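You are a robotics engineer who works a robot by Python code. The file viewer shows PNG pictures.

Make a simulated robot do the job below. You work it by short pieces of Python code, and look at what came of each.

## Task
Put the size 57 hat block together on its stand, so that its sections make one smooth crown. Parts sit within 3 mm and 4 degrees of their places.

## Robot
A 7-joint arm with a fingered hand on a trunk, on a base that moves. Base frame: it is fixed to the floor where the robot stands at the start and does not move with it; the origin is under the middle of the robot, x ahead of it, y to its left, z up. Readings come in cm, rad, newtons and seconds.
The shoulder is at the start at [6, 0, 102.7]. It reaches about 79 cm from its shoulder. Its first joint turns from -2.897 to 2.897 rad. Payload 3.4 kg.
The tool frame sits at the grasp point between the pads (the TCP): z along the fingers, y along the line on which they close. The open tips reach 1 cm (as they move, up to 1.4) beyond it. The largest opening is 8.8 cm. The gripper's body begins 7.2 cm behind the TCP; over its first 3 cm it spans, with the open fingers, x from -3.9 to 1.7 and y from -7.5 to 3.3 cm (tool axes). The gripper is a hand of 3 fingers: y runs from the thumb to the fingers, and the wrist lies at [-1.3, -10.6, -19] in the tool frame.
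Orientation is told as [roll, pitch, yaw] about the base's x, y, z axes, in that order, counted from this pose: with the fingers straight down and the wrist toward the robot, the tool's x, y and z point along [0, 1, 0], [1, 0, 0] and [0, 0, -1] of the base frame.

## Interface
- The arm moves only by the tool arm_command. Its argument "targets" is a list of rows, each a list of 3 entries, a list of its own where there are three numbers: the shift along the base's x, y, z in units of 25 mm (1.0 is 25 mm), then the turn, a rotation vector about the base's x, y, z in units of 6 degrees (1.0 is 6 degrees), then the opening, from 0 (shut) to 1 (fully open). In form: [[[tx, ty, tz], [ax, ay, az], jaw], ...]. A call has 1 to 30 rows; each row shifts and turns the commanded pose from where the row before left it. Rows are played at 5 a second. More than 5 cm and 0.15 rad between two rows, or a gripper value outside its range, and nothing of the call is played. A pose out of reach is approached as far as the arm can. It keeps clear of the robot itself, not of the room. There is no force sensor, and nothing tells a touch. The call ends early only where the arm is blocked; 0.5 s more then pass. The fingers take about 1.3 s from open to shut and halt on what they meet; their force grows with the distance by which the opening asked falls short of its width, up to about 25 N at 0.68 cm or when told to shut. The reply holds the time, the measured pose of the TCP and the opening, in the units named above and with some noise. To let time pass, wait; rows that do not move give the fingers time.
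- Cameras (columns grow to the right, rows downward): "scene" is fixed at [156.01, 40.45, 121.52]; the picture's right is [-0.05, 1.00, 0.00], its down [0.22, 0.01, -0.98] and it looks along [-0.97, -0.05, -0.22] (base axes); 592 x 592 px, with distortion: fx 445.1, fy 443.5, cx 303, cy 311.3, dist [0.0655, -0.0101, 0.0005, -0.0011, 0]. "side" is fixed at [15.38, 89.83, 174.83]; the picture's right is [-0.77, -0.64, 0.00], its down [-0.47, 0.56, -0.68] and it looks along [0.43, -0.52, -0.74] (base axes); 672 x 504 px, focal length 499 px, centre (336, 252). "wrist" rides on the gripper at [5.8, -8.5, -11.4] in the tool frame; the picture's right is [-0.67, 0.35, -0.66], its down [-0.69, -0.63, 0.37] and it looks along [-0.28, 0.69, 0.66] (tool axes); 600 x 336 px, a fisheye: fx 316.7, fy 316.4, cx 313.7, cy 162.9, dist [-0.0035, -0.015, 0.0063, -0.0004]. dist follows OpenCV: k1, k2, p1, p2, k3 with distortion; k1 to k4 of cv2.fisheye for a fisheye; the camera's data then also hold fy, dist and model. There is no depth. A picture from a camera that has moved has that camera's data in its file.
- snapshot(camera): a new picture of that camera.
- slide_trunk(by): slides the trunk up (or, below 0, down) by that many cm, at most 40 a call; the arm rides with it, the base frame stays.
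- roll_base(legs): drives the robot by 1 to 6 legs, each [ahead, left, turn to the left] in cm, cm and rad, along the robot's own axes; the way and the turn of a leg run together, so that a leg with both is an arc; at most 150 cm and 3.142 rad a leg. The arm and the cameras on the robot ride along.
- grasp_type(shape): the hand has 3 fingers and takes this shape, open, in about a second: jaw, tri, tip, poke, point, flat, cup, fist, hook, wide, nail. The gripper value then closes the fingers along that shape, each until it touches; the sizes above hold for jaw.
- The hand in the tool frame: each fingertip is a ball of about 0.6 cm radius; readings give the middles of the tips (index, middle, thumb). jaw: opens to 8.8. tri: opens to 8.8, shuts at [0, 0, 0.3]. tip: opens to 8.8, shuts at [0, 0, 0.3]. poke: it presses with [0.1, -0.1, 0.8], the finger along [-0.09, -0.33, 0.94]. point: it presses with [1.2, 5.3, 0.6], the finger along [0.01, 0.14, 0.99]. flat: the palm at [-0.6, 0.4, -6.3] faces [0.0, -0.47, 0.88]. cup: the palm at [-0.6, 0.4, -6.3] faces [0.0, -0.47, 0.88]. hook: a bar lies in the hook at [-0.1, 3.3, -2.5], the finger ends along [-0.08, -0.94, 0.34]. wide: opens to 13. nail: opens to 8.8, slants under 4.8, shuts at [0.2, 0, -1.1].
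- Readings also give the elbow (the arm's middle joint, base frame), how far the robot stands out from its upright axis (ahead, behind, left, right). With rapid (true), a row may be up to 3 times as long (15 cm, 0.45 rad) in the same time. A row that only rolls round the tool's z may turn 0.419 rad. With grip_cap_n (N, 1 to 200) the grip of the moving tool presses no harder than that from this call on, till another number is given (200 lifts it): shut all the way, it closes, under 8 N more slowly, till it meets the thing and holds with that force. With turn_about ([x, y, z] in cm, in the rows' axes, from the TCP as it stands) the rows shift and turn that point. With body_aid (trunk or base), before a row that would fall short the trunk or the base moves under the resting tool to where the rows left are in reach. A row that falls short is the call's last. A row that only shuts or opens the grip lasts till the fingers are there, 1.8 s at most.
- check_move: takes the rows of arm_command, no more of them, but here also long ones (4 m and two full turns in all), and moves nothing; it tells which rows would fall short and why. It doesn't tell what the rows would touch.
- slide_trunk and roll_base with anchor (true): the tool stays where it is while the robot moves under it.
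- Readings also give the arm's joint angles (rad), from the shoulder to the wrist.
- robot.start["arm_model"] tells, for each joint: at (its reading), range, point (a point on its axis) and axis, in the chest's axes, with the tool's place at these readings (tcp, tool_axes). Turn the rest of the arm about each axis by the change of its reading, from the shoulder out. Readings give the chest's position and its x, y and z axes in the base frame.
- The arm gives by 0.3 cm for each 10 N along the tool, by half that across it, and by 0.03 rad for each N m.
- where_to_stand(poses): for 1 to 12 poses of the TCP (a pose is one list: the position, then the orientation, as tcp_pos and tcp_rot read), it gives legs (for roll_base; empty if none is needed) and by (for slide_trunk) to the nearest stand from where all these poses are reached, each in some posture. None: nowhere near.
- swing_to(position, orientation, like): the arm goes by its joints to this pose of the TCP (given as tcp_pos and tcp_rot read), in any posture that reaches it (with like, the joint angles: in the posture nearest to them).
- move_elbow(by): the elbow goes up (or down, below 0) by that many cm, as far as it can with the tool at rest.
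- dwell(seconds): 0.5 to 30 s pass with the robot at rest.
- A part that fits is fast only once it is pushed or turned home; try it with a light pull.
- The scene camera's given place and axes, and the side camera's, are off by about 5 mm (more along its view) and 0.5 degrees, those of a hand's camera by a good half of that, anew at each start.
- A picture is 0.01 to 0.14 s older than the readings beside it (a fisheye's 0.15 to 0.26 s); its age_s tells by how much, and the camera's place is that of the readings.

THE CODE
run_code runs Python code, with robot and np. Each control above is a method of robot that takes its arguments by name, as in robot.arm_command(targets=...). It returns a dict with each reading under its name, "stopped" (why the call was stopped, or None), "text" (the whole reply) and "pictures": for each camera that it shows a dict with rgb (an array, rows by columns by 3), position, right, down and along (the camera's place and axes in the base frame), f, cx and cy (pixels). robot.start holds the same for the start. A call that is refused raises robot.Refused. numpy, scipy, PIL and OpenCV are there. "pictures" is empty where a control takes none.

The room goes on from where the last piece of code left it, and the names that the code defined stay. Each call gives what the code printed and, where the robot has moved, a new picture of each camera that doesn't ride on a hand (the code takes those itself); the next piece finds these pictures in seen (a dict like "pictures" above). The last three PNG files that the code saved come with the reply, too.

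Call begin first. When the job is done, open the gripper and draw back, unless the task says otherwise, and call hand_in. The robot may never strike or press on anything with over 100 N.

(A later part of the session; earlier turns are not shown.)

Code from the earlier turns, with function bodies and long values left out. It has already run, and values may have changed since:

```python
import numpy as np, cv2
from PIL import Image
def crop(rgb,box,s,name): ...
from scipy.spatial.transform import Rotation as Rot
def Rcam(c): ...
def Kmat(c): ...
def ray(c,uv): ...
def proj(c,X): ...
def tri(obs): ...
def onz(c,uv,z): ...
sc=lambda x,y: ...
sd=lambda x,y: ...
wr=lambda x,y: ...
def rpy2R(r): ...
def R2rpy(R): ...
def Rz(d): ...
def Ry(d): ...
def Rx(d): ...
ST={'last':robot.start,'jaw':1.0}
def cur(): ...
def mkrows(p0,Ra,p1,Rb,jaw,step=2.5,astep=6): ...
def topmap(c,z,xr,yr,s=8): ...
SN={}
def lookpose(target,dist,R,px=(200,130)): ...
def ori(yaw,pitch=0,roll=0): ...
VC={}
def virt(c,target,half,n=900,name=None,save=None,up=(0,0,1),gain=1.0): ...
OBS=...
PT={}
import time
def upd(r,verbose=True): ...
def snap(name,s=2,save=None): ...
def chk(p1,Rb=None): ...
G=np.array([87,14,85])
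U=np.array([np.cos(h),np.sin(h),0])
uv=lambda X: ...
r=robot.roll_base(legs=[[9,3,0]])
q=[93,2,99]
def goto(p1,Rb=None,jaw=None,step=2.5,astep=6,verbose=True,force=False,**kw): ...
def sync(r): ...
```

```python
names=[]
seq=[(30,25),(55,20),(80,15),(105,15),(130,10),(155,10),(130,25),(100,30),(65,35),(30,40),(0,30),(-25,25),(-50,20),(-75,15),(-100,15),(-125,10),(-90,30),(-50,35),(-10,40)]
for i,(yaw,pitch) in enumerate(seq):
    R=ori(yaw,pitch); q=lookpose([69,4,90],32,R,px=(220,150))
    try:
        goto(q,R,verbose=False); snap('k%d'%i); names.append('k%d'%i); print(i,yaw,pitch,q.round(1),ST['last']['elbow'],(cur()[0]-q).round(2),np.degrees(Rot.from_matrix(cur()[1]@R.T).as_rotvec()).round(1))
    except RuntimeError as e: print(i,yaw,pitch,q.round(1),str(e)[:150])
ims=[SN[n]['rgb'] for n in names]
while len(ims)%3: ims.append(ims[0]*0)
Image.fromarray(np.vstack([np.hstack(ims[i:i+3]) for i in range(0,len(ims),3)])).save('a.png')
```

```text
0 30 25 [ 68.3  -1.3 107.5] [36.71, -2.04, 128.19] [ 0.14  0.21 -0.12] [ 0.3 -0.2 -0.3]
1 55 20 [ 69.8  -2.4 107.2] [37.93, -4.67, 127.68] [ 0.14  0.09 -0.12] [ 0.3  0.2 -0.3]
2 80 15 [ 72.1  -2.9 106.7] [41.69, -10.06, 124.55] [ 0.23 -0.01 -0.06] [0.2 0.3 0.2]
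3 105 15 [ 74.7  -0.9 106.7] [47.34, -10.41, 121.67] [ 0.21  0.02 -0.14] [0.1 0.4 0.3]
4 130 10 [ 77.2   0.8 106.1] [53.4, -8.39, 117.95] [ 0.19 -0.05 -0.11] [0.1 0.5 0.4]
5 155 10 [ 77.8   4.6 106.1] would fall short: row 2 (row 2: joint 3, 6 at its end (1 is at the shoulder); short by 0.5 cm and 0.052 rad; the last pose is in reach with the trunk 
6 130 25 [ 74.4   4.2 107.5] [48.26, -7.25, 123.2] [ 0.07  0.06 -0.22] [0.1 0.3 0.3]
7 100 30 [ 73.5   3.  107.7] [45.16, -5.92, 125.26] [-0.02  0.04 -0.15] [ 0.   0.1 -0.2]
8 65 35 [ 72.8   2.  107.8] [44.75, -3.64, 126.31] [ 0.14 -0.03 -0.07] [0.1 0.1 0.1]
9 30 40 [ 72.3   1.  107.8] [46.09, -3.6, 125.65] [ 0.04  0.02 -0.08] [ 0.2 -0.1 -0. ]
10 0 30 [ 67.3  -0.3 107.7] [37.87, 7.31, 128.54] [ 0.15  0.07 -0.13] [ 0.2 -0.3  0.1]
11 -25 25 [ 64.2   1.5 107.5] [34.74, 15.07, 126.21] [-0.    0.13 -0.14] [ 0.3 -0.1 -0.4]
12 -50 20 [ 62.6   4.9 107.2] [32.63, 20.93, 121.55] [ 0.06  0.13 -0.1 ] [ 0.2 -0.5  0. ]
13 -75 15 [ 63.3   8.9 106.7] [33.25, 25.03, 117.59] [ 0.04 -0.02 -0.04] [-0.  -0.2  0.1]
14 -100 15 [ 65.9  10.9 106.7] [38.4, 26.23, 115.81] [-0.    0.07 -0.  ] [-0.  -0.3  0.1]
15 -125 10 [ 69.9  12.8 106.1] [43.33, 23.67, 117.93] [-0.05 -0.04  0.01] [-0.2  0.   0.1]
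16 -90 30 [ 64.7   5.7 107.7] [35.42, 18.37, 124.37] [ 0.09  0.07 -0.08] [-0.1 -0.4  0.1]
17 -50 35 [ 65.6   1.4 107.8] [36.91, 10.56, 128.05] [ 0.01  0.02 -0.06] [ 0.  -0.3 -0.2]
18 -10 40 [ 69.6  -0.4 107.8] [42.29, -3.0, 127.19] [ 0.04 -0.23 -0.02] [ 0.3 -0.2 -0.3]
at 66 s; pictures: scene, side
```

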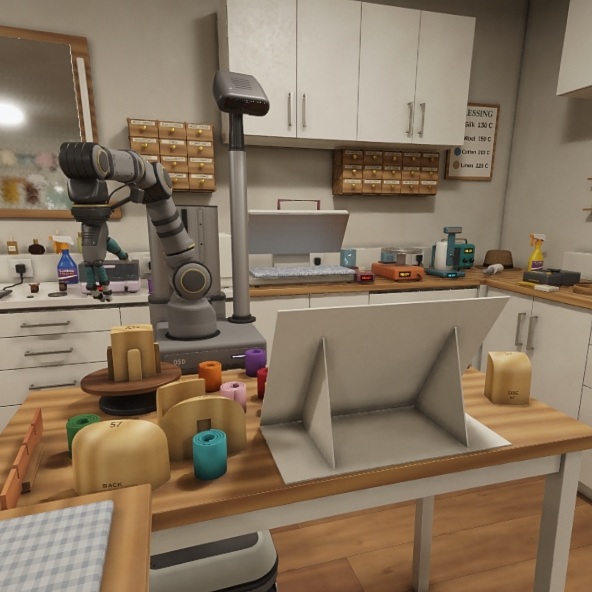

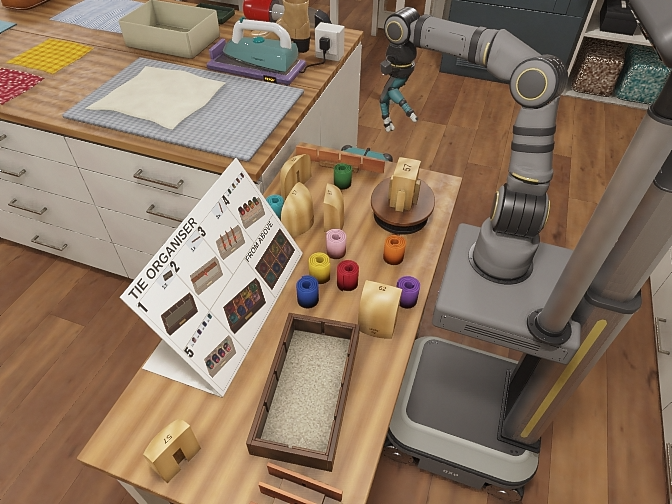

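View /workdir/runs/start0/a.png

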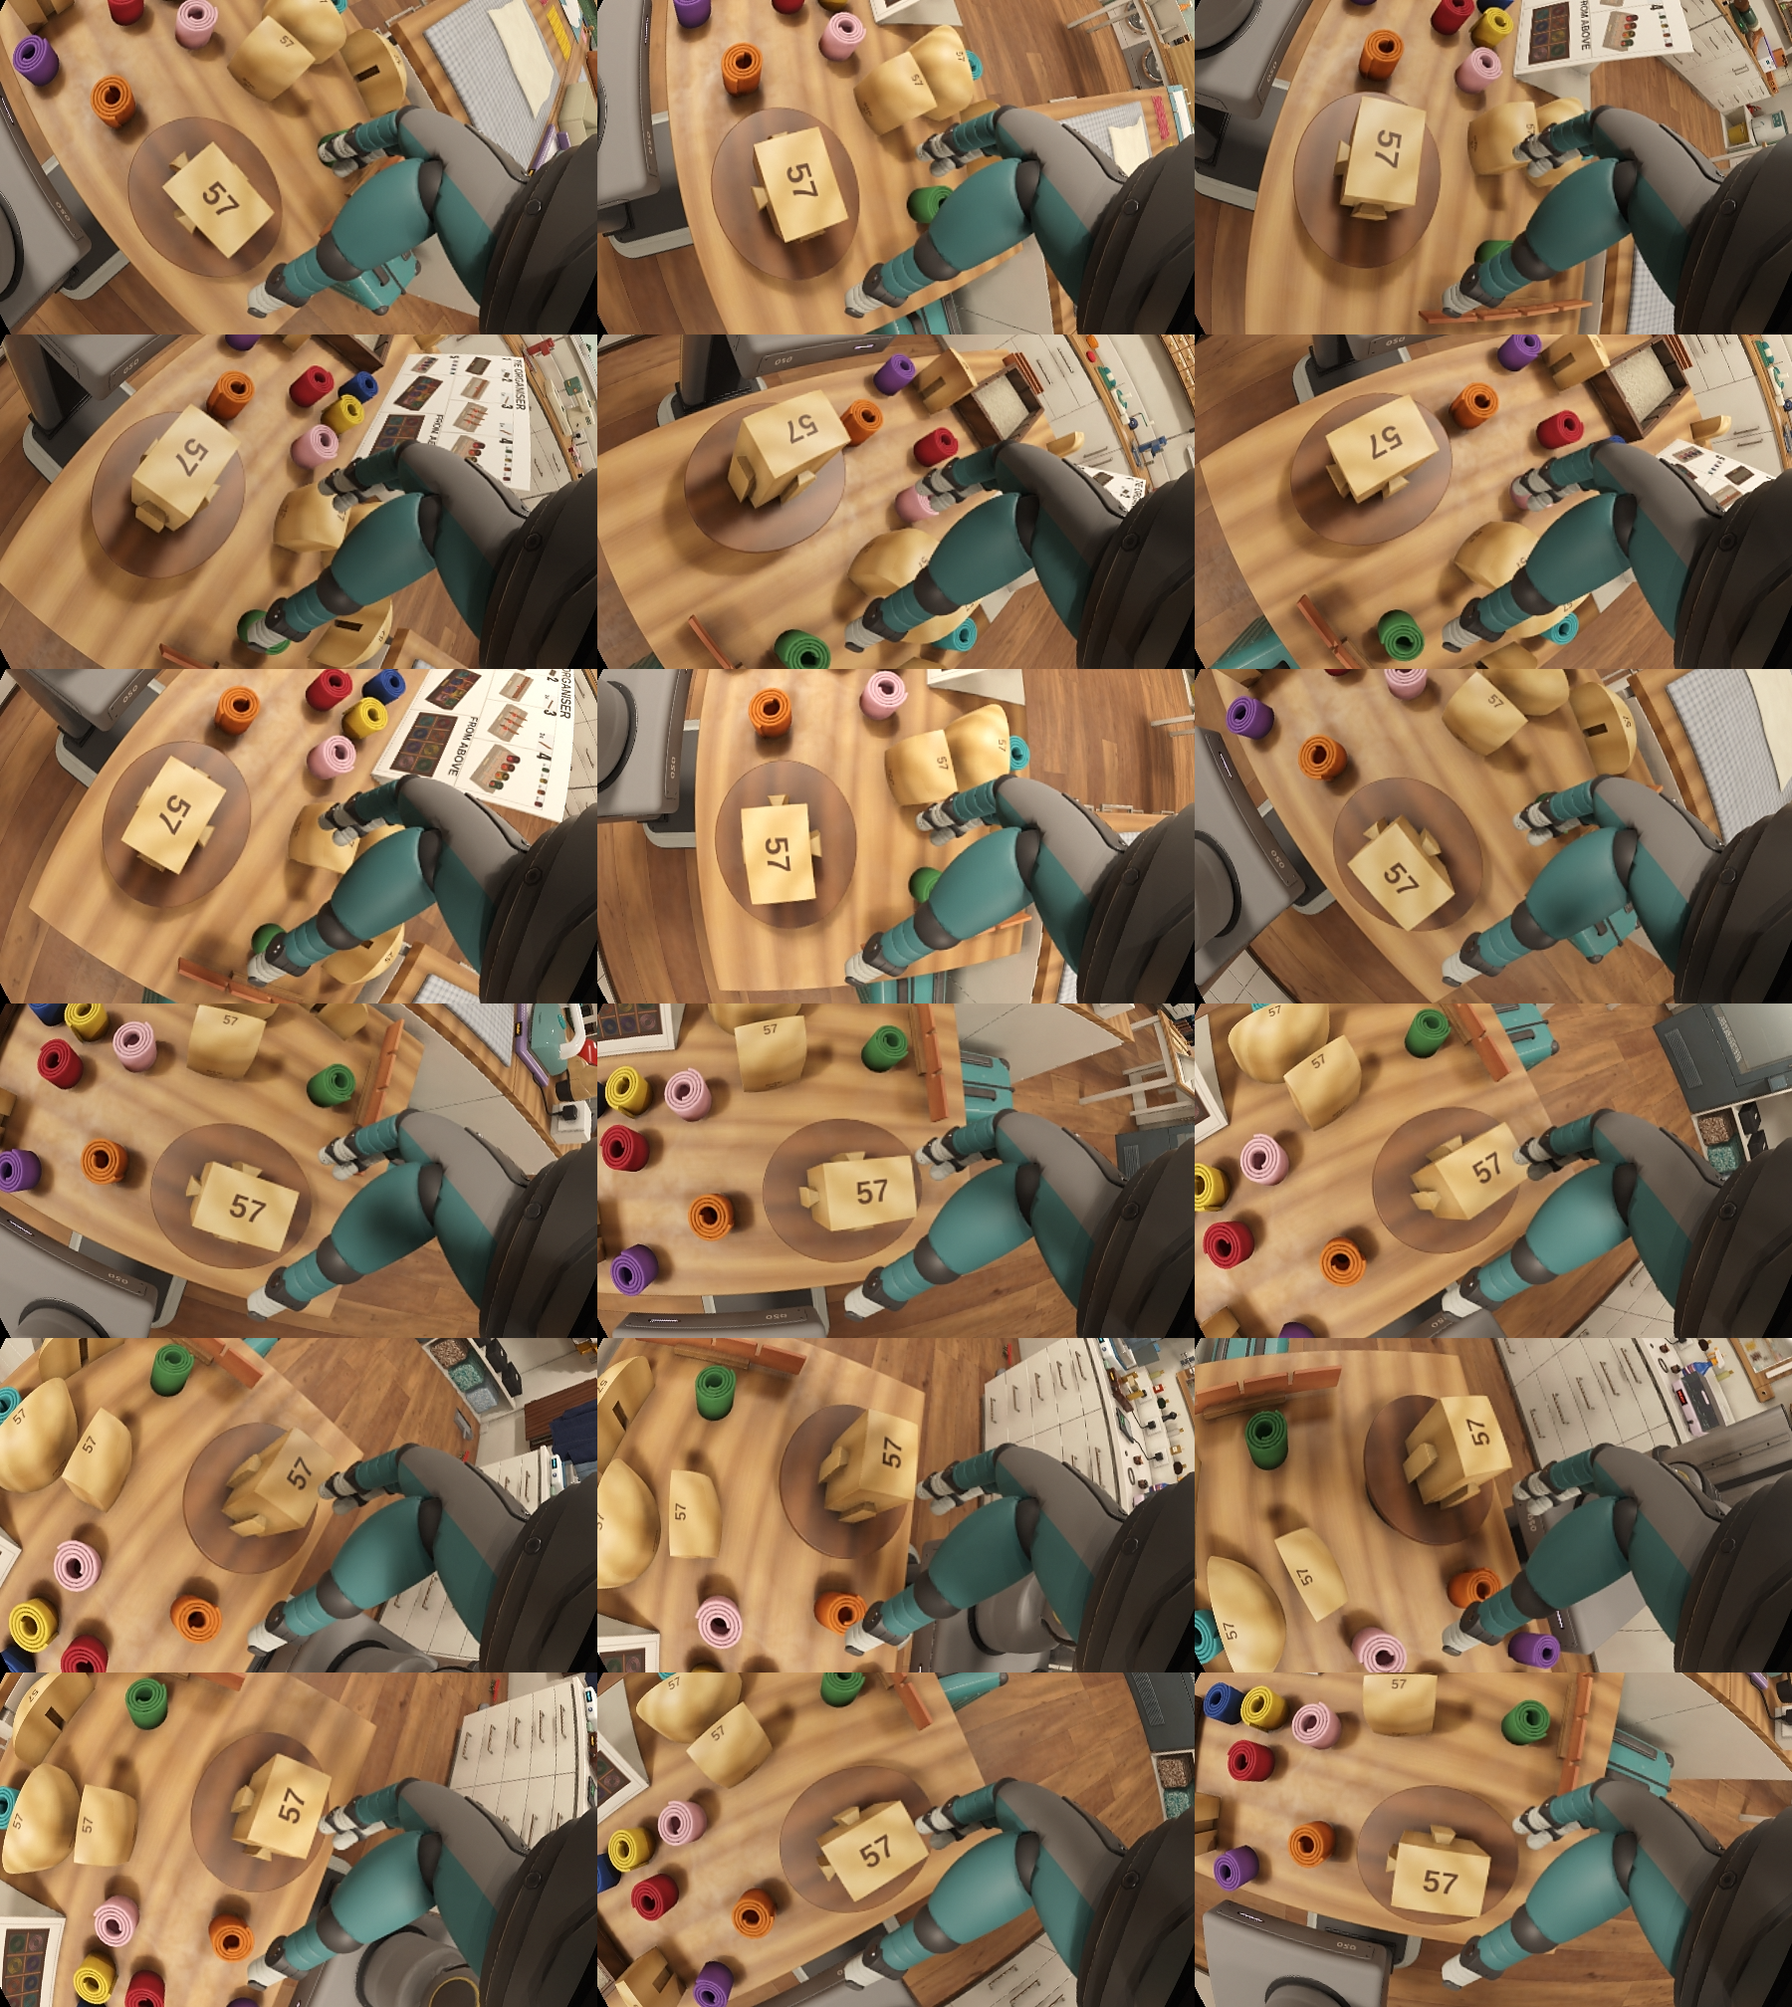

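```python
allv=['c1','c2','c3','g1','g2','g3','g4']+names
mask=np.full((672,1200),255,np.uint8)
poly=np.array([(625,285),(700,235),(820,195),(900,215),(1000,265),(1100,300),(1200,255),(1200,672),(945,672),(945,600),(860,500),(740,570),(620,630),(510,655),(485,630),(485,580),(620,490),(680,400),(655,360),(625,325)])
cv2.fillPoly(mask,[poly],0)
# mask the robot's own plate (it moved between series) by dropping low-support points later
sift=cv2.SIFT_create(contrastThreshold=0.015)
FE={}
def feats(n):
    g=cv2.cvtColor(cv2.resize(SN[n]['rgb'],None,fx=2,fy=2,interpolation=cv2.INTER_CUBIC),cv2.COLOR_RGB2GRAY)
    kp,de=sift.detectAndCompute(g,mask)
    keep=[i for i,k in enumerate(kp) if 3<k.size<30]
    pts=np.array([kp[i].pt for i in keep]); pts=(pts-0.25+0.5)/2-0.5
    de=de[keep]; de=np.sqrt(de/de.sum(1,keepdims=True))
    FE[n]=(pts,de.astype(np.float32))
for n in allv: feats(n)
print([len(FE[n][0]) for n in allv])
bf=cv2.BFMatcher()
def pairmatch(a,b):
    m=bf.knnMatch(FE[a][1],FE[b][1],k=2); m=[x[0] for x in m if x[0].distance<0.75*x[1].distance]
    if len(m)<2: return []
    ia=np.array([x.queryIdx for x in m]); ib=np.array([x.trainIdx for x in m])
    da=ray(SN[a],FE[a][0][ia]); db=ray(SN[b],FE[b][0][ib]); t=SN[b]['position']-SN[a]['position']
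    out=[]
    for i in range(len(m)):
        A=np.c_[da[i],-db[i]]; s=np.linalg.lstsq(A,t,rcond=None)[0]; gap=np.linalg.norm(A@s-t)
        if s.min()>10 and gap/s.mean()<0.03: out.append((ia[i],ib[i]))
    return out
par={}
def find(x):
    while par.setdefault(x,x)!=x: x=par[x]
    return x
for i,a in enumerate(allv):
    for b in allv[i+1:]:
        for ia,ib in pairmatch(a,b): par[find((a,ia))]=find((b,ib))
tr={}
for x in list(par): tr.setdefault(find(x),[]).append(x)
tracks=[]
for t in tr.values():
    d={}
    bad=False
    for n,i in t:
        if n in d and np.linalg.norm(d[n]-FE[n][0][i])>1: bad=True
        d[n]=FE[n][0][i]
    if not bad and len(d)>=3:
        X,e=tri([(SN[n],u) for n,u in d.items()])
        if np.abs(e).max()<9 and np.linalg.norm(X-[70,5,85])<300 and not (X@U<48 and X[2]>10): tracks.append((X,d))
print(len(tracks),sum(len(d) for X,d in tracks),{n:sum(n in d for X,d in tracks) for n in allv})
```

```text
[1366, 1293, 1139, 1518, 1630, 1354, 1390, 1440, 1037, 1102, 1130, 1049, 1010, 1214, 742, 1548, 1062, 1100, 1029, 1189, 1139, 1159, 951, 910, 826]
664 2856 {'c1': 90, 'c2': 91, 'c3': 69, 'g1': 130, 'g2': 74, 'g3': 91, 'g4': 63, 'k0': 173, 'k1': 96, 'k2': 148, 'k3': 84, 'k4': 82, 'k6': 78, 'k7': 154, 'k8': 106, 'k9': 175, 'k10': 118, 'k11': 175, 'k12': 165, 'k13': 104, 'k14': 73, 'k15': 38, 'k16': 145, 'k17': 184, 'k18': 150}
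at 66 s; pictures: none, as the robot has not moved
```

```python
T=np.array([SN[n]['tcp'][1].T@(SN[n]['position']-SN[n]['tcp'][0]) for n in allv]); print(T.mean(0),T.std(0))
RR=Rot.from_matrix([Rcam(SN[n])@SN[n]['tcp'][1] for n in allv]); RcT=RR.mean().as_matrix(); print(np.degrees((RR*RR.mean().inv()).as_rotvec()).std(0))
camT=T.mean(0)
from scipy.sparse import lil_matrix
K0={k:SN['c1'][k] for k in('f','fy','cx','cy','dist','model')}
def fish(p):
    r=np.hypot(p[:,0],p[:,1]); t=np.arctan2(r,p[:,2]); k=K0['dist']
    td=t*(1+k[0]*t**2+k[1]*t**4+k[2]*t**6+k[3]*t**8)/np.maximum(r,1e-9)
    return np.c_[K0['f']*p[:,0]*td+K0['cx'],K0['fy']*p[:,1]*td+K0['cy']]
def toolprior(c):
    # tool pose from both the camera's data and the tcp reading
    p1,R1=c['tcp']; R2=Rot.from_matrix(Rcam(c).T@RcT).as_matrix()
    Rm=Rot.from_matrix([R1,R2]).mean().as_matrix()
    p2=c['position']-Rm@camT
    return (p1+p2)/2,Rm
def BA(views,tracks,sp=0.06,sr=0.1,spx=0.35):
    nv=len(views); idx={n:i for i,n in enumerate(views)}
    pr=[toolprior(SN[n]) for n in views]; P0=np.array([p for p,R in pr]); RR0=np.array([R for p,R in pr])
    vi=np.array([idx[n] for X,d in tracks for n in d]); pi=np.array([j for j,(X,d) in enumerate(tracks) for n in d]); ob=np.array([u for X,d in tracks for u in d.values()])
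    x0=np.r_[np.zeros(6+6*nv),np.array([X for X,d in tracks]).ravel()]
    def cams(x):
        he=x[:6]; dv=x[6:6+6*nv].reshape(nv,6)
        Rt=Rot.from_rotvec(np.radians(dv[:,3:])).as_matrix()@RR0; pt=P0+dv[:,:3]
        Rc=Rot.from_rotvec(np.radians(he[3:])).as_matrix()@RcT
        return pt+Rt@(camT+he[:3]), Rc@Rt.transpose(0,2,1),pt,Rt
    def res(x):
        cp,cR,_,_=cams(x); X=x[6+6*nv:].reshape(-1,3); dv=x[6:6+6*nv].reshape(nv,6)
        e=(fish(np.einsum('nij,nj->ni',cR[vi],X[pi]-cp[vi]))-ob)/spx
        n=np.linalg.norm(e,axis=1); e=e*(np.sqrt(2*np.log1p(n*n/2))/np.maximum(n,1e-9))[:,None]
        return np.r_[e.ravel(),(dv/np.array([sp]*3+[sr]*3)).ravel(),x[:6]/np.array([.5]*6)]
    m=2*len(vi)+6*nv+6; J=lil_matrix((m,len(x0)),dtype=int)
    for k in range(len(vi)):
        J[2*k:2*k+2,:6]=1; J[2*k:2*k+2,6+6*vi[k]:12+6*vi[k]]=1; J[2*k:2*k+2,6+6*nv+3*pi[k]:9+6*nv+3*pi[k]]=1
    for k in range(6*nv): J[2*len(vi)+k,6+k]=1
    for k in range(6): J[m-6+k,k]=1
    from scipy.optimize._numdiff import approx_derivative, group_columns
    from scipy.sparse.linalg import spsolve
    from scipy.sparse import diags
    J=J.tocsr(); gr=group_columns(J); x=x0; lam=1e-3; f=res(x)
    for it in range(60):
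        A=approx_derivative(res,x,method='2-point',sparsity=(J,gr),f0=f,abs_step=1e-5); H=(A.T@A).tocsc(); g=A.T@f
        while True:
            dx=spsolve(H+lam*diags(H.diagonal()+1e-3),-g); f2=res(x+dx)
            if f2@f2<f@f or lam>1e4: break
            lam*=5
        done=f@f-f2@f2<1e-2; x=x+dx; f=f2; lam=max(lam/5,1e-9)
        if done: break
    cp,cR,pt,Rt=cams(x); X=x[6+6*nv:].reshape(-1,3)
    e=fish(np.einsum('nij,nj->ni',cR[vi],X[pi]-cp[vi]))-ob
    print('it',it,'median px',np.median(np.linalg.norm(e,axis=1)),'he',x[:6].round(3),'dv std',x[6:6+6*nv].reshape(nv,6).std(0).round(3))
    return x,cp,cR,pt,Rt,X
t0=time.time(); xba,cp,cR,pt,Rt,XB=BA(allv,tracks); print(time.time()-t0)
print(xba[6:6+6*len(allv)].reshape(-1,6).round(2))
```

```text
[  5.8294037   -8.38754608 -11.25258047] [0.11792947 0.09894609 0.09201323]
[0.06724755 0.0726986  0.08275825]
it 59 median px 0.24805148691748055 he [ 0.397 -0.757 -0.488  0.231  0.115  0.112] dv std [0.06  0.072 0.046 0.121 0.119 0.466]
44.45491552352905
[[ 0.07  0.03  0.04  0.03  0.1   0.05]
 [-0.07  0.04 -0.02 -0.25 -0.02 -1.05]
 [ 0.01  0.02  0.01  0.01 -0.02  0.02]
 [ 0.   -0.06  0.13 -0.03 -0.04  0.08]
 [-0.01  0.1  -0.03  0.1  -0.06  0.1 ]
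 [-0.01 -0.03  0.05 -0.01 -0.04  0.11]
 [ 0.    0.04 -0.08  0.07 -0.12 -0.09]
 [-0.02 -0.08  0.02 -0.01 -0.01 -0.03]
 [-0.12  0.03  0.04 -0.11  0.35 -0.99]
 [-0.02  0.   -0.07 -0.04 -0.05 -0.07]
 [-0.03  0.03  0.01 -0.07 -0.02 -0.1 ]
 [-0.02  0.04 -0.   -0.09 -0.13 -0.06]
 [ 0.1  -0.25  0.04  0.36  0.28  0.04]
 [ 0.12  0.1   0.01  0.11  0.14  0.69]
 [ 0.04  0.   -0.09 -0.03 -0.01  0.47]
 [ 0.03  0.07 -0.02 -0.01 -0.09  1.26]
 [-0.04  0.06  0.02  0.04  0.03  0.25]
 [-0.03 -0.07  0.01  0.03 -0.09  0.28]
 [ 0.01 -0.04  0.02  0.18 -0.03  0.15]
 [-0.15  0.01 -0.05  0.05 -0.15 -0.12]
 [-0.02 -0.02 -0.02 -0.15 -0.11  0.13]
 [ 0.08  0.03 -0.   -0.1  -0.15  0.2 ]
 [ 0.02  0.07 -0.03 -0.19  0.03 -0.78]
 [ 0.01 -0.1   0.05  0.11  0.07 -0.26]
 [ 0.04 -0.01 -0.03  0.03  0.09 -0.29]]
at 66 s; pictures: none, as the robot has not moved
```

```python
def snap(name,s=2,save=None,wait=0.6):
    if wait: upd(robot.dwell(seconds=wait),False)
    r=robot.snapshot(camera='wrist'); c=r['pictures']['wrist']; c['tcp']=cur(); c['cmd']=ST['cmd']; c['w']=ST['last']['gripper_width']; c['tips']=ST['last']['fingertips']; SN[name]=c
    if save: crop(c['rgb'],(0,0,600,336),s,save)
    return c
names=[]
seq=[(-10,30,[69,4,90],32),(-40,20,[69,4,90],30),(-75,10,[69,4,90],30),(-105,10,[69,4,90],30),(-130,5,[69,4,90],32),(-100,25,[72,6,90],34),(-60,25,[78,8,88],34),(-25,15,[84,12,86],34),(0,20,[86,14,85],33),(20,25,[87,14,85],33),(25,10,[90,12,85],32),(45,5,[92,10,85],30),(65,0,[86,13,85],32),(90,0,[80,14,85],34),(115,5,[70,6,90],32),(135,5,[69,4,90],32),(110,20,[69,4,90],29),(80,10,[67,1,91],28),(55,10,[67,1,91],28),(30,20,[69,4,90],30),(10,35,[72,6,88],40)]
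for i,(yaw,pitch,T,dist) in enumerate(seq):
    R=ori(yaw,pitch); q=lookpose(T,dist,R,px=(220,150))
    q[2]=max(q[2],102.5 if np.hypot(q[0]-66,q[1])<18 else 97)
    try:
        goto(q,R,verbose=False); snap('m%d'%i); names.append('m%d'%i); print(i,yaw,pitch,q.round(1),ST['last']['elbow'],(cur()[0]-q).round(2),np.degrees(Rot.from_matrix(cur()[1]@R.T).as_rotvec()).round(1))
    except RuntimeError as e: print(i,yaw,pitch,q.round(1),str(e)[:150])
```

```text
0 -10 30 [6.660e+01 1.000e-01 1.078e+02] [37.78, 9.83, 128.32] [ 0.18 -0.21 -0.05] [ 0.1 -0.1 -0.2]
1 -40 20 [ 63.    3.4 105.4] [33.09, 20.29, 122.74] [ 0.13  0.05 -0.1 ] [-0.1 -0.3  0.1]
2 -75 10 [ 63.    9.5 104.4] [33.14, 26.99, 113.85] [ 0.02 -0.01 -0.15] [ 0.2 -0.5  0.1]
3 -105 10 [ 66.6  11.7 104.4] [39.5, 27.33, 113.57] [ 0.17 -0.03 -0.02] [-0.  -0.5 -0.1]
4 -130 5 [ 71.6  13.7 105.5] [46.02, 21.99, 118.25] [0.28 0.08 0.01] [-0.1 -0.1 -0. ]
5 -100 25 [ 68.5  10.3 109.6] [37.31, 16.97, 125.1] [ 0.23 -0.11 -0.12] [ 0.  -0.3 -0.3]
6 -60 25 [ 72.6   9.1 107.6] [39.73, 12.12, 127.34] [0.16 0.01 0.04] [-0.  -0.2  0.1]
7 -25 15 [ 75.9  11.2 104.7] [39.56, 10.61, 127.77] [ 0.15  0.02 -0.14] [ 0.2 -0.3 -0.4]
8 0 20 [ 81.    9.8 103.2] [46.79, 11.93, 125.26] [ 0.24 -0.08 -0.06] [ 0.4 -0.   0. ]
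9 20 25 [ 85.2   8.9 103.6] [53.65, 9.82, 120.86] [ 0.28  0.01 -0.22] [ 0.3  0.1 -0. ]
10 25 10 [ 84.8   4.9 101.2] [49.04, 7.99, 125.2] [ 0.2   0.07 -0.  ] [ 0.2  0.  -0. ]
11 45 5 [89.4  1.2 98.7] [54.78, 4.22, 120.58] [ 0.39 -0.01 -0.03] [ 0.6 -0.1 -0.2]
12 65 0 [85.5  1.8 99.6] [53.82, 3.09, 121.86] [ 0.15  0.04 -0.2 ] [0.1 0.2 0.1]
13 90 0 [ 84.1   2.4 101.2] [56.01, 1.65, 119.44] [ 0.2   0.04 -0.14] [ 0.2  0.3 -0.2]
14 115 5 [ 77.7  -0.4 105.5] [53.48, 1.96, 121.76] [ 0.25  0.08 -0.18] [-0.1  0.1  0.1]
15 135 5 [ 78.4   0.6 105.5] [54.68, -3.14, 119.52] [-0.   -0.24 -0.1 ] [-0.1  0.3 -3.8]
16 110 20 [ 74.5   1.8 104.4] [45.37, -0.86, 126.79] [-0.1  -0.19 -0.02] [ 0.5 -0.7 -3.4]
17 80 10 [ 70.3  -5.6 103.6] [41.21, -0.54, 127.68] [-0.16 -0.18 -0.04] [-0.1 -0.2 -3.5]
18 55 10 [ 67.2  -6.4 103.6] [37.67, 3.37, 128.98] [ 0.04 -0.3  -0.2 ] [-0.  -0.1 -4. ]
19 30 20 [ 67.5  -1.9 105.4] [35.66, 6.6, 128.8] [ 0.01 -0.23  0.02] [-0.7 -0.7 -3.8]
20 10 35 [ 72.4   2.2 113.9] [44.83, -0.42, 127.02] [ 0.16 -0.17 -0.2 ] [-1.8  0.  -3.5]
at 110 s; pictures: scene, side
```

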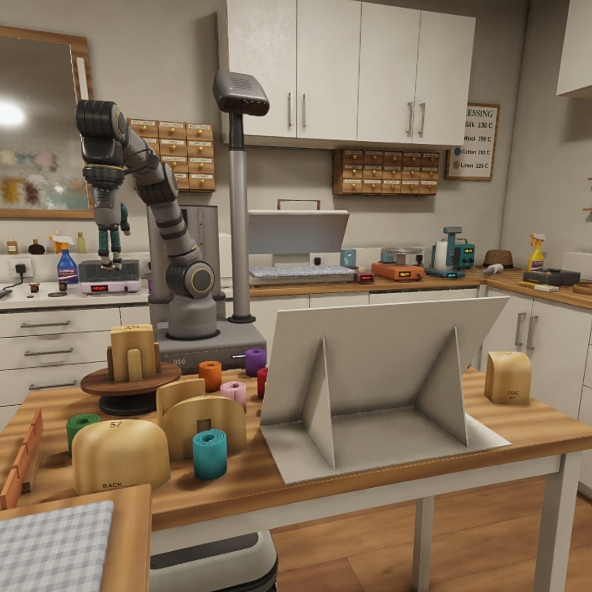

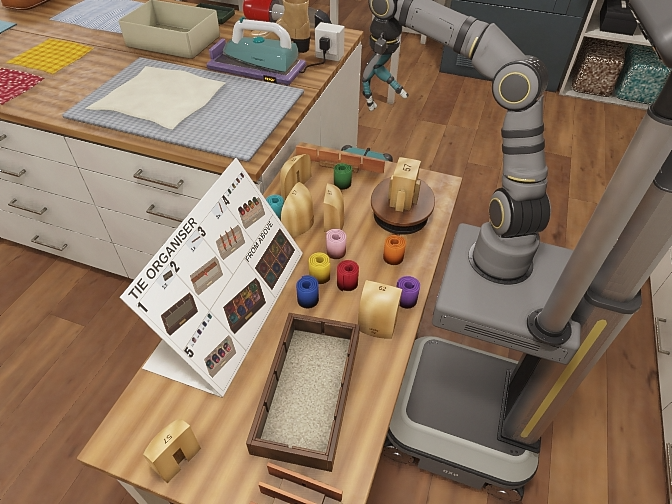

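```python
ST['cmd']=cur()
def goto(p1,Rb=None,jaw=None,step=2.5,astep=6,verbose=True,force=False,**kw):
    p0,Ra=ST['cmd']
    if Rb is None: Rb=Ra
    if not force:
        t=chk(p1,Rb)
        if not t.startswith('every row'): raise RuntimeError(t)
    if jaw is not None: ST['jaw']=jaw
    rows=mkrows(p0,Ra,p1,Rb,ST['jaw'],step,astep)
    ST['cmd']=(np.array(p1,float),Rb); bad=False
    for i in range(0,len(rows),30):
        r=robot.arm_command(targets=rows[i:i+30],**kw)
        if r['stopped'] or 'out of reach' in r['text']:
            ST['last']=r; ST['cmd']=cur(); bad=True; break
    upd(r,verbose)
    if verbose: print('    elbow',r['elbow'])
    extra=[l for l in r['text'].split('\n') if l.split(':')[0] not in r]
    if extra: print('    >>',extra)
    if bad: raise RuntimeError('short/stopped: '+r['text'])
    return r
def mktracks(views):
    global par
    par={}
    for n in views:
        if n not in FE: feats(n)
    for i,a in enumerate(views):
        for b in views[i+1:]:
            for ia,ib in pairmatch(a,b): par[find((a,ia))]=find((b,ib))
    tr={}
    for x in list(par): tr.setdefault(find(x),[]).append(x)
    tracks=[]
    for t in tr.values():
        d={}; bad=False
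        for n,i in t:
            if n in d and np.linalg.norm(d[n]-FE[n][0][i])>1: bad=True
            d[n]=FE[n][0][i]
        if not bad and len(d)>=3:
            X,e=tri([(SN[n],u) for n,u in d.items()])
            if np.abs(e).max()<12 and np.linalg.norm(X-[70,5,85])<300 and not (X@U<48 and X[2]>10): tracks.append((X,d))
    return tracks
trk=mktracks(names); print(len(trk))
xba,cp,cR,pt,Rt,XB=BA(names,trk)
print(xba[6:6+6*len(names)].reshape(-1,6).round(2))
```

```text
476
it 59 median px 0.2566144081651263 he [ 0.354 -0.775 -0.613  0.236  0.266  0.185] dv std [0.037 0.039 0.041 0.036 0.04  0.069]
[[ 0.04  0.04  0.05  0.03  0.03  0.03]
 [ 0.   -0.08  0.    0.06  0.01 -0.1 ]
 [ 0.   -0.    0.05 -0.04 -0.01 -0.03]
 [-0.05  0.02 -0.02  0.08  0.01 -0.03]
 [-0.03 -0.02 -0.03  0.04 -0.04  0.12]
 [-0.    0.09 -0.02 -0.03 -0.02  0.14]
 [ 0.08 -0.02 -0.   -0.03 -0.01 -0.01]
 [-0.03  0.01  0.06 -0.03 -0.02  0.05]
 [ 0.01  0.04 -0.02 -0.01 -0.01  0.08]
 [-0.01 -0.02 -0.05  0.03 -0.08  0.07]
 [ 0.04  0.01 -0.02  0.04 -0.04  0.01]
 [-0.05 -0.06 -0.05 -0.05  0.06 -0.01]
 [ 0.04  0.03  0.04  0.02  0.01  0.01]
 [-0.1  -0.02  0.09 -0.03 -0.03 -0.03]
 [ 0.03 -0.06 -0.05 -0.03  0.02 -0.06]
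 [-0.   -0.   -0.04  0.01  0.05 -0.13]
 [ 0.03  0.05 -0.06 -0.01 -0.04 -0.08]
 [ 0.03 -0.03 -0.    0.04  0.05 -0.05]
 [-0.02  0.03  0.04 -0.02 -0.01  0.01]
 [ 0.    0.02  0.01 -0.01  0.06 -0.05]
 [-0.   -0.01  0.02 -0.01 -0.08  0.08]]
at 110 s; pictures: none, as the robot has not moved
```

```python
nom=np.array([5.8,-8.5,-11.4])
for n in names[::2]+['c1','c2','c3','g1']:
    c=SN[n]; print(n,(c['position']-c['tcp'][0]-c['tcp'][1]@nom).round(2),(c['tcp'][1].T@(c['position']-c['tcp'][0])).round(2))
HEp=camT+xba[:3]; HER=Rot.from_rotvec(np.radians(xba[3:6])).as_matrix()@RcT
def mkcam(p,R,rgb=None):
    c=dict(K0); c['position']=p+R@HEp; c['right'],c['down'],c['along']=HER@R.T; c['rgb']=rgb; c['tool']=(p,R); return c
CC={n:mkcam(pt[i],Rt[i],SN[n]['rgb']) for i,n in enumerate(names)}
tc=mkcam(np.zeros(3),np.eye(3),SN['m20']['rgb'])
tn=dict(tc); tn['position']=nom; tn['right'],tn['down'],tn['along']=RcT
im=cv2.resize(np.median([SN[n]['rgb'] for n in names],axis=0).astype(np.uint8)[100:336,220:420],None,fx=4,fy=4,interpolation=cv2.INTER_CUBIC)
for cam,col in ((tc,(0,255,0)),(tn,(255,0,0))):
    for t in ST['last']['fingertips']:
        u=(proj(cam,t)[0]-[220,100]+.5)*4-.5; rad=0.6/np.linalg.norm(t-cam['position'])*316*4
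        cv2.circle(im,tuple(int(round(a)) for a in u),int(rad),col,1)
Image.fromarray(im).save('a.png')
```

```text
m0 [ 0.09  0.06 -0.09] [  5.87  -8.38 -11.36]
m2 [ 0.2   0.04 -0.18] [  6.    -8.46 -11.23]
m4 [ 0.12 -0.01 -0.28] [  5.9   -8.54 -11.12]
m6 [-0.02 -0.   -0.1 ] [  5.79  -8.46 -11.3 ]
m8 [ 0.13 -0.03 -0.15] [  5.77  -8.33 -11.31]
m10 [ 0.05 -0.05 -0.11] [  5.73  -8.46 -11.3 ]
m12 [ 0.17 -0.05 -0.09] [  5.62  -8.47 -11.31]
m14 [ 0.07  0.04 -0.06] [  5.72  -8.49 -11.34]
m16 [ 0.16 -0.01 -0.24] [  5.65  -8.47 -11.15]
m18 [ 0.05  0.09 -0.15] [  5.82  -8.37 -11.27]
m20 [-0.1   0.01 -0.06] [  5.83  -8.54 -11.29]
c1 [ 0.24  0.08 -0.24] [  5.79  -8.25 -11.17]
c2 [ 0.05  0.07 -0.1 ] [  5.77  -8.41 -11.3 ]
c3 [ 0.26 -0.13 -0.35] [  5.92  -8.23 -11.05]
g1 [ 0.14  0.11 -0.2 ] [  5.86  -8.33 -11.2 ]
at 110 s; pictures: a.png
```

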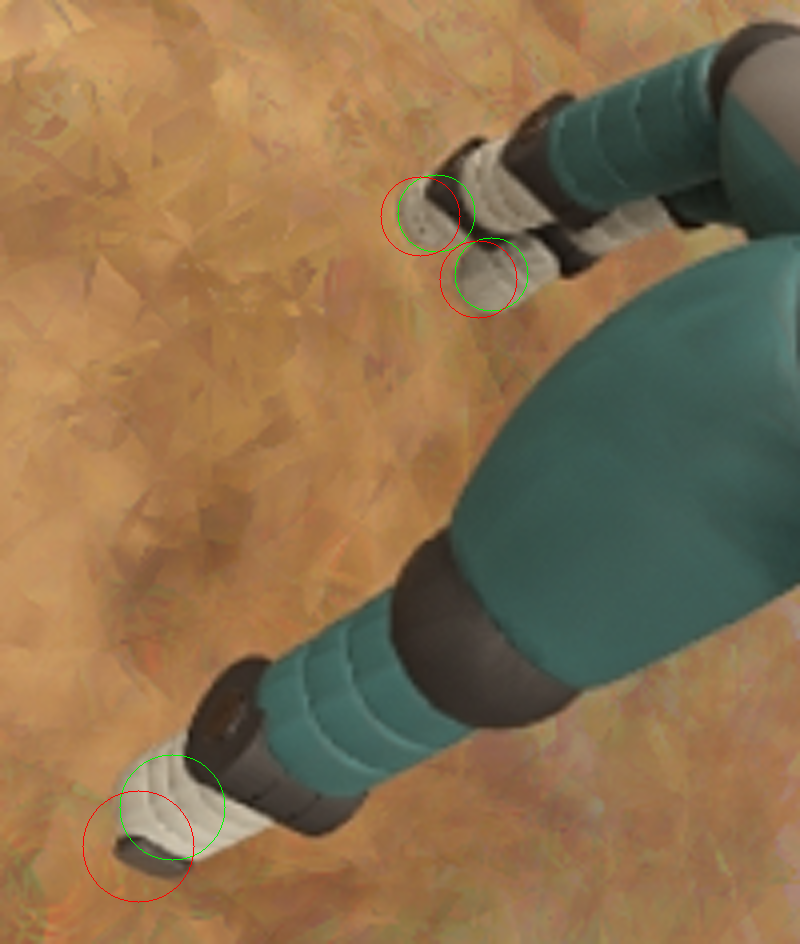

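```python
def cal(n):
    if n not in CC:
        p,R=toolprior(SN[n]); CC[n]=mkcam(p,R,SN[n]['rgb'])
    return CC[n]
# carry the earlier picks over to the corrected cameras
def srcpx(v,uv_): return proj(v['src'],v['position']+ray(v,uv_)*30)[0]
for k in OBS['c1']:
    o=[(cal(v),srcpx(VC[v],OBS[v][k])) for v in OBS if k in OBS[v]]
    X,e=tri(o); PT[k]=X; print(k,X,e)
def sheet(vs,save,cols=2):
    ims=[v['rgb'] if isinstance(v,dict) else v for v in vs]
    while len(ims)%cols: ims.append(ims[0]*0)
    Image.fromarray(np.vstack([np.hstack(ims[i:i+cols]) for i in range(0,len(ims),cols)])).save(save)
sheet([virt(cal(n),[66.4,-0.3,91],7,600,'C'+n,gain=1.2) for n in('m3','m4','m15','m17')],'a.png')
sheet([virt(cal(n),[96,10,85],10,600,'B'+n,gain=1.2) for n in('m9','m10','m11','m12')],'b.png')
sheet([virt(cal(n),[83,17,85],11,600,'F'+n,gain=1.2) for n in('m7','m9','m12','m13')],'c.png')
```

```text
NLt [61.98  2.32 96.13] [[-0.2, 0.2], [0.9, 0.1], [0.3, 0.7]]
NRt [65.25 -4.96 96.15] [[-0.0, -0.3], [-0.1, 0.2], [0.1, 0.1]]
FLt [66.97  4.6  96.36] [[-0.3, -0.4], [0.5, 0.4], [0.3, 0.6]]
FRt [70.27 -2.7  96.39] [[-0.5, -0.7], [-0.0, 0.6], [0.4, -0.0]]
NLb [61.97  2.35 86.18] [[0.2, -0.1], [-0.0, 0.2]]
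NRb [65.16 -5.11 86.41] [[0.1, -0.3], [-0.3, 0.2]]
tNbL [62.13 -0.68 86.16] [[0.1, -0.6], [0.4, 0.4], [0.3, 0.8]]
tNbR [63.13 -2.84 86.16] [[0.2, -0.6], [-0.6, 0.3]]
tNoL [62.24 -0.81 92.62] [[0.3, 0.1], [0.6, -0.0], [0.1, 0.7]]
tNoR [63.1  -2.57 92.6 ] [[0.6, -0.5], [-0.4, 0.2], [-0.1, 0.4]]
tNiL [63.29 -0.74 92.68] [[-0.0, 0.1], [0.1, -0.0], [0.0, 0.1]]
tNiR [63.81 -1.88 92.63] [[-0.2, -0.1], [0.2, 0.2], [0.2, 0.1]]
at 110 s; pictures: a.png, b.png, c.png
```

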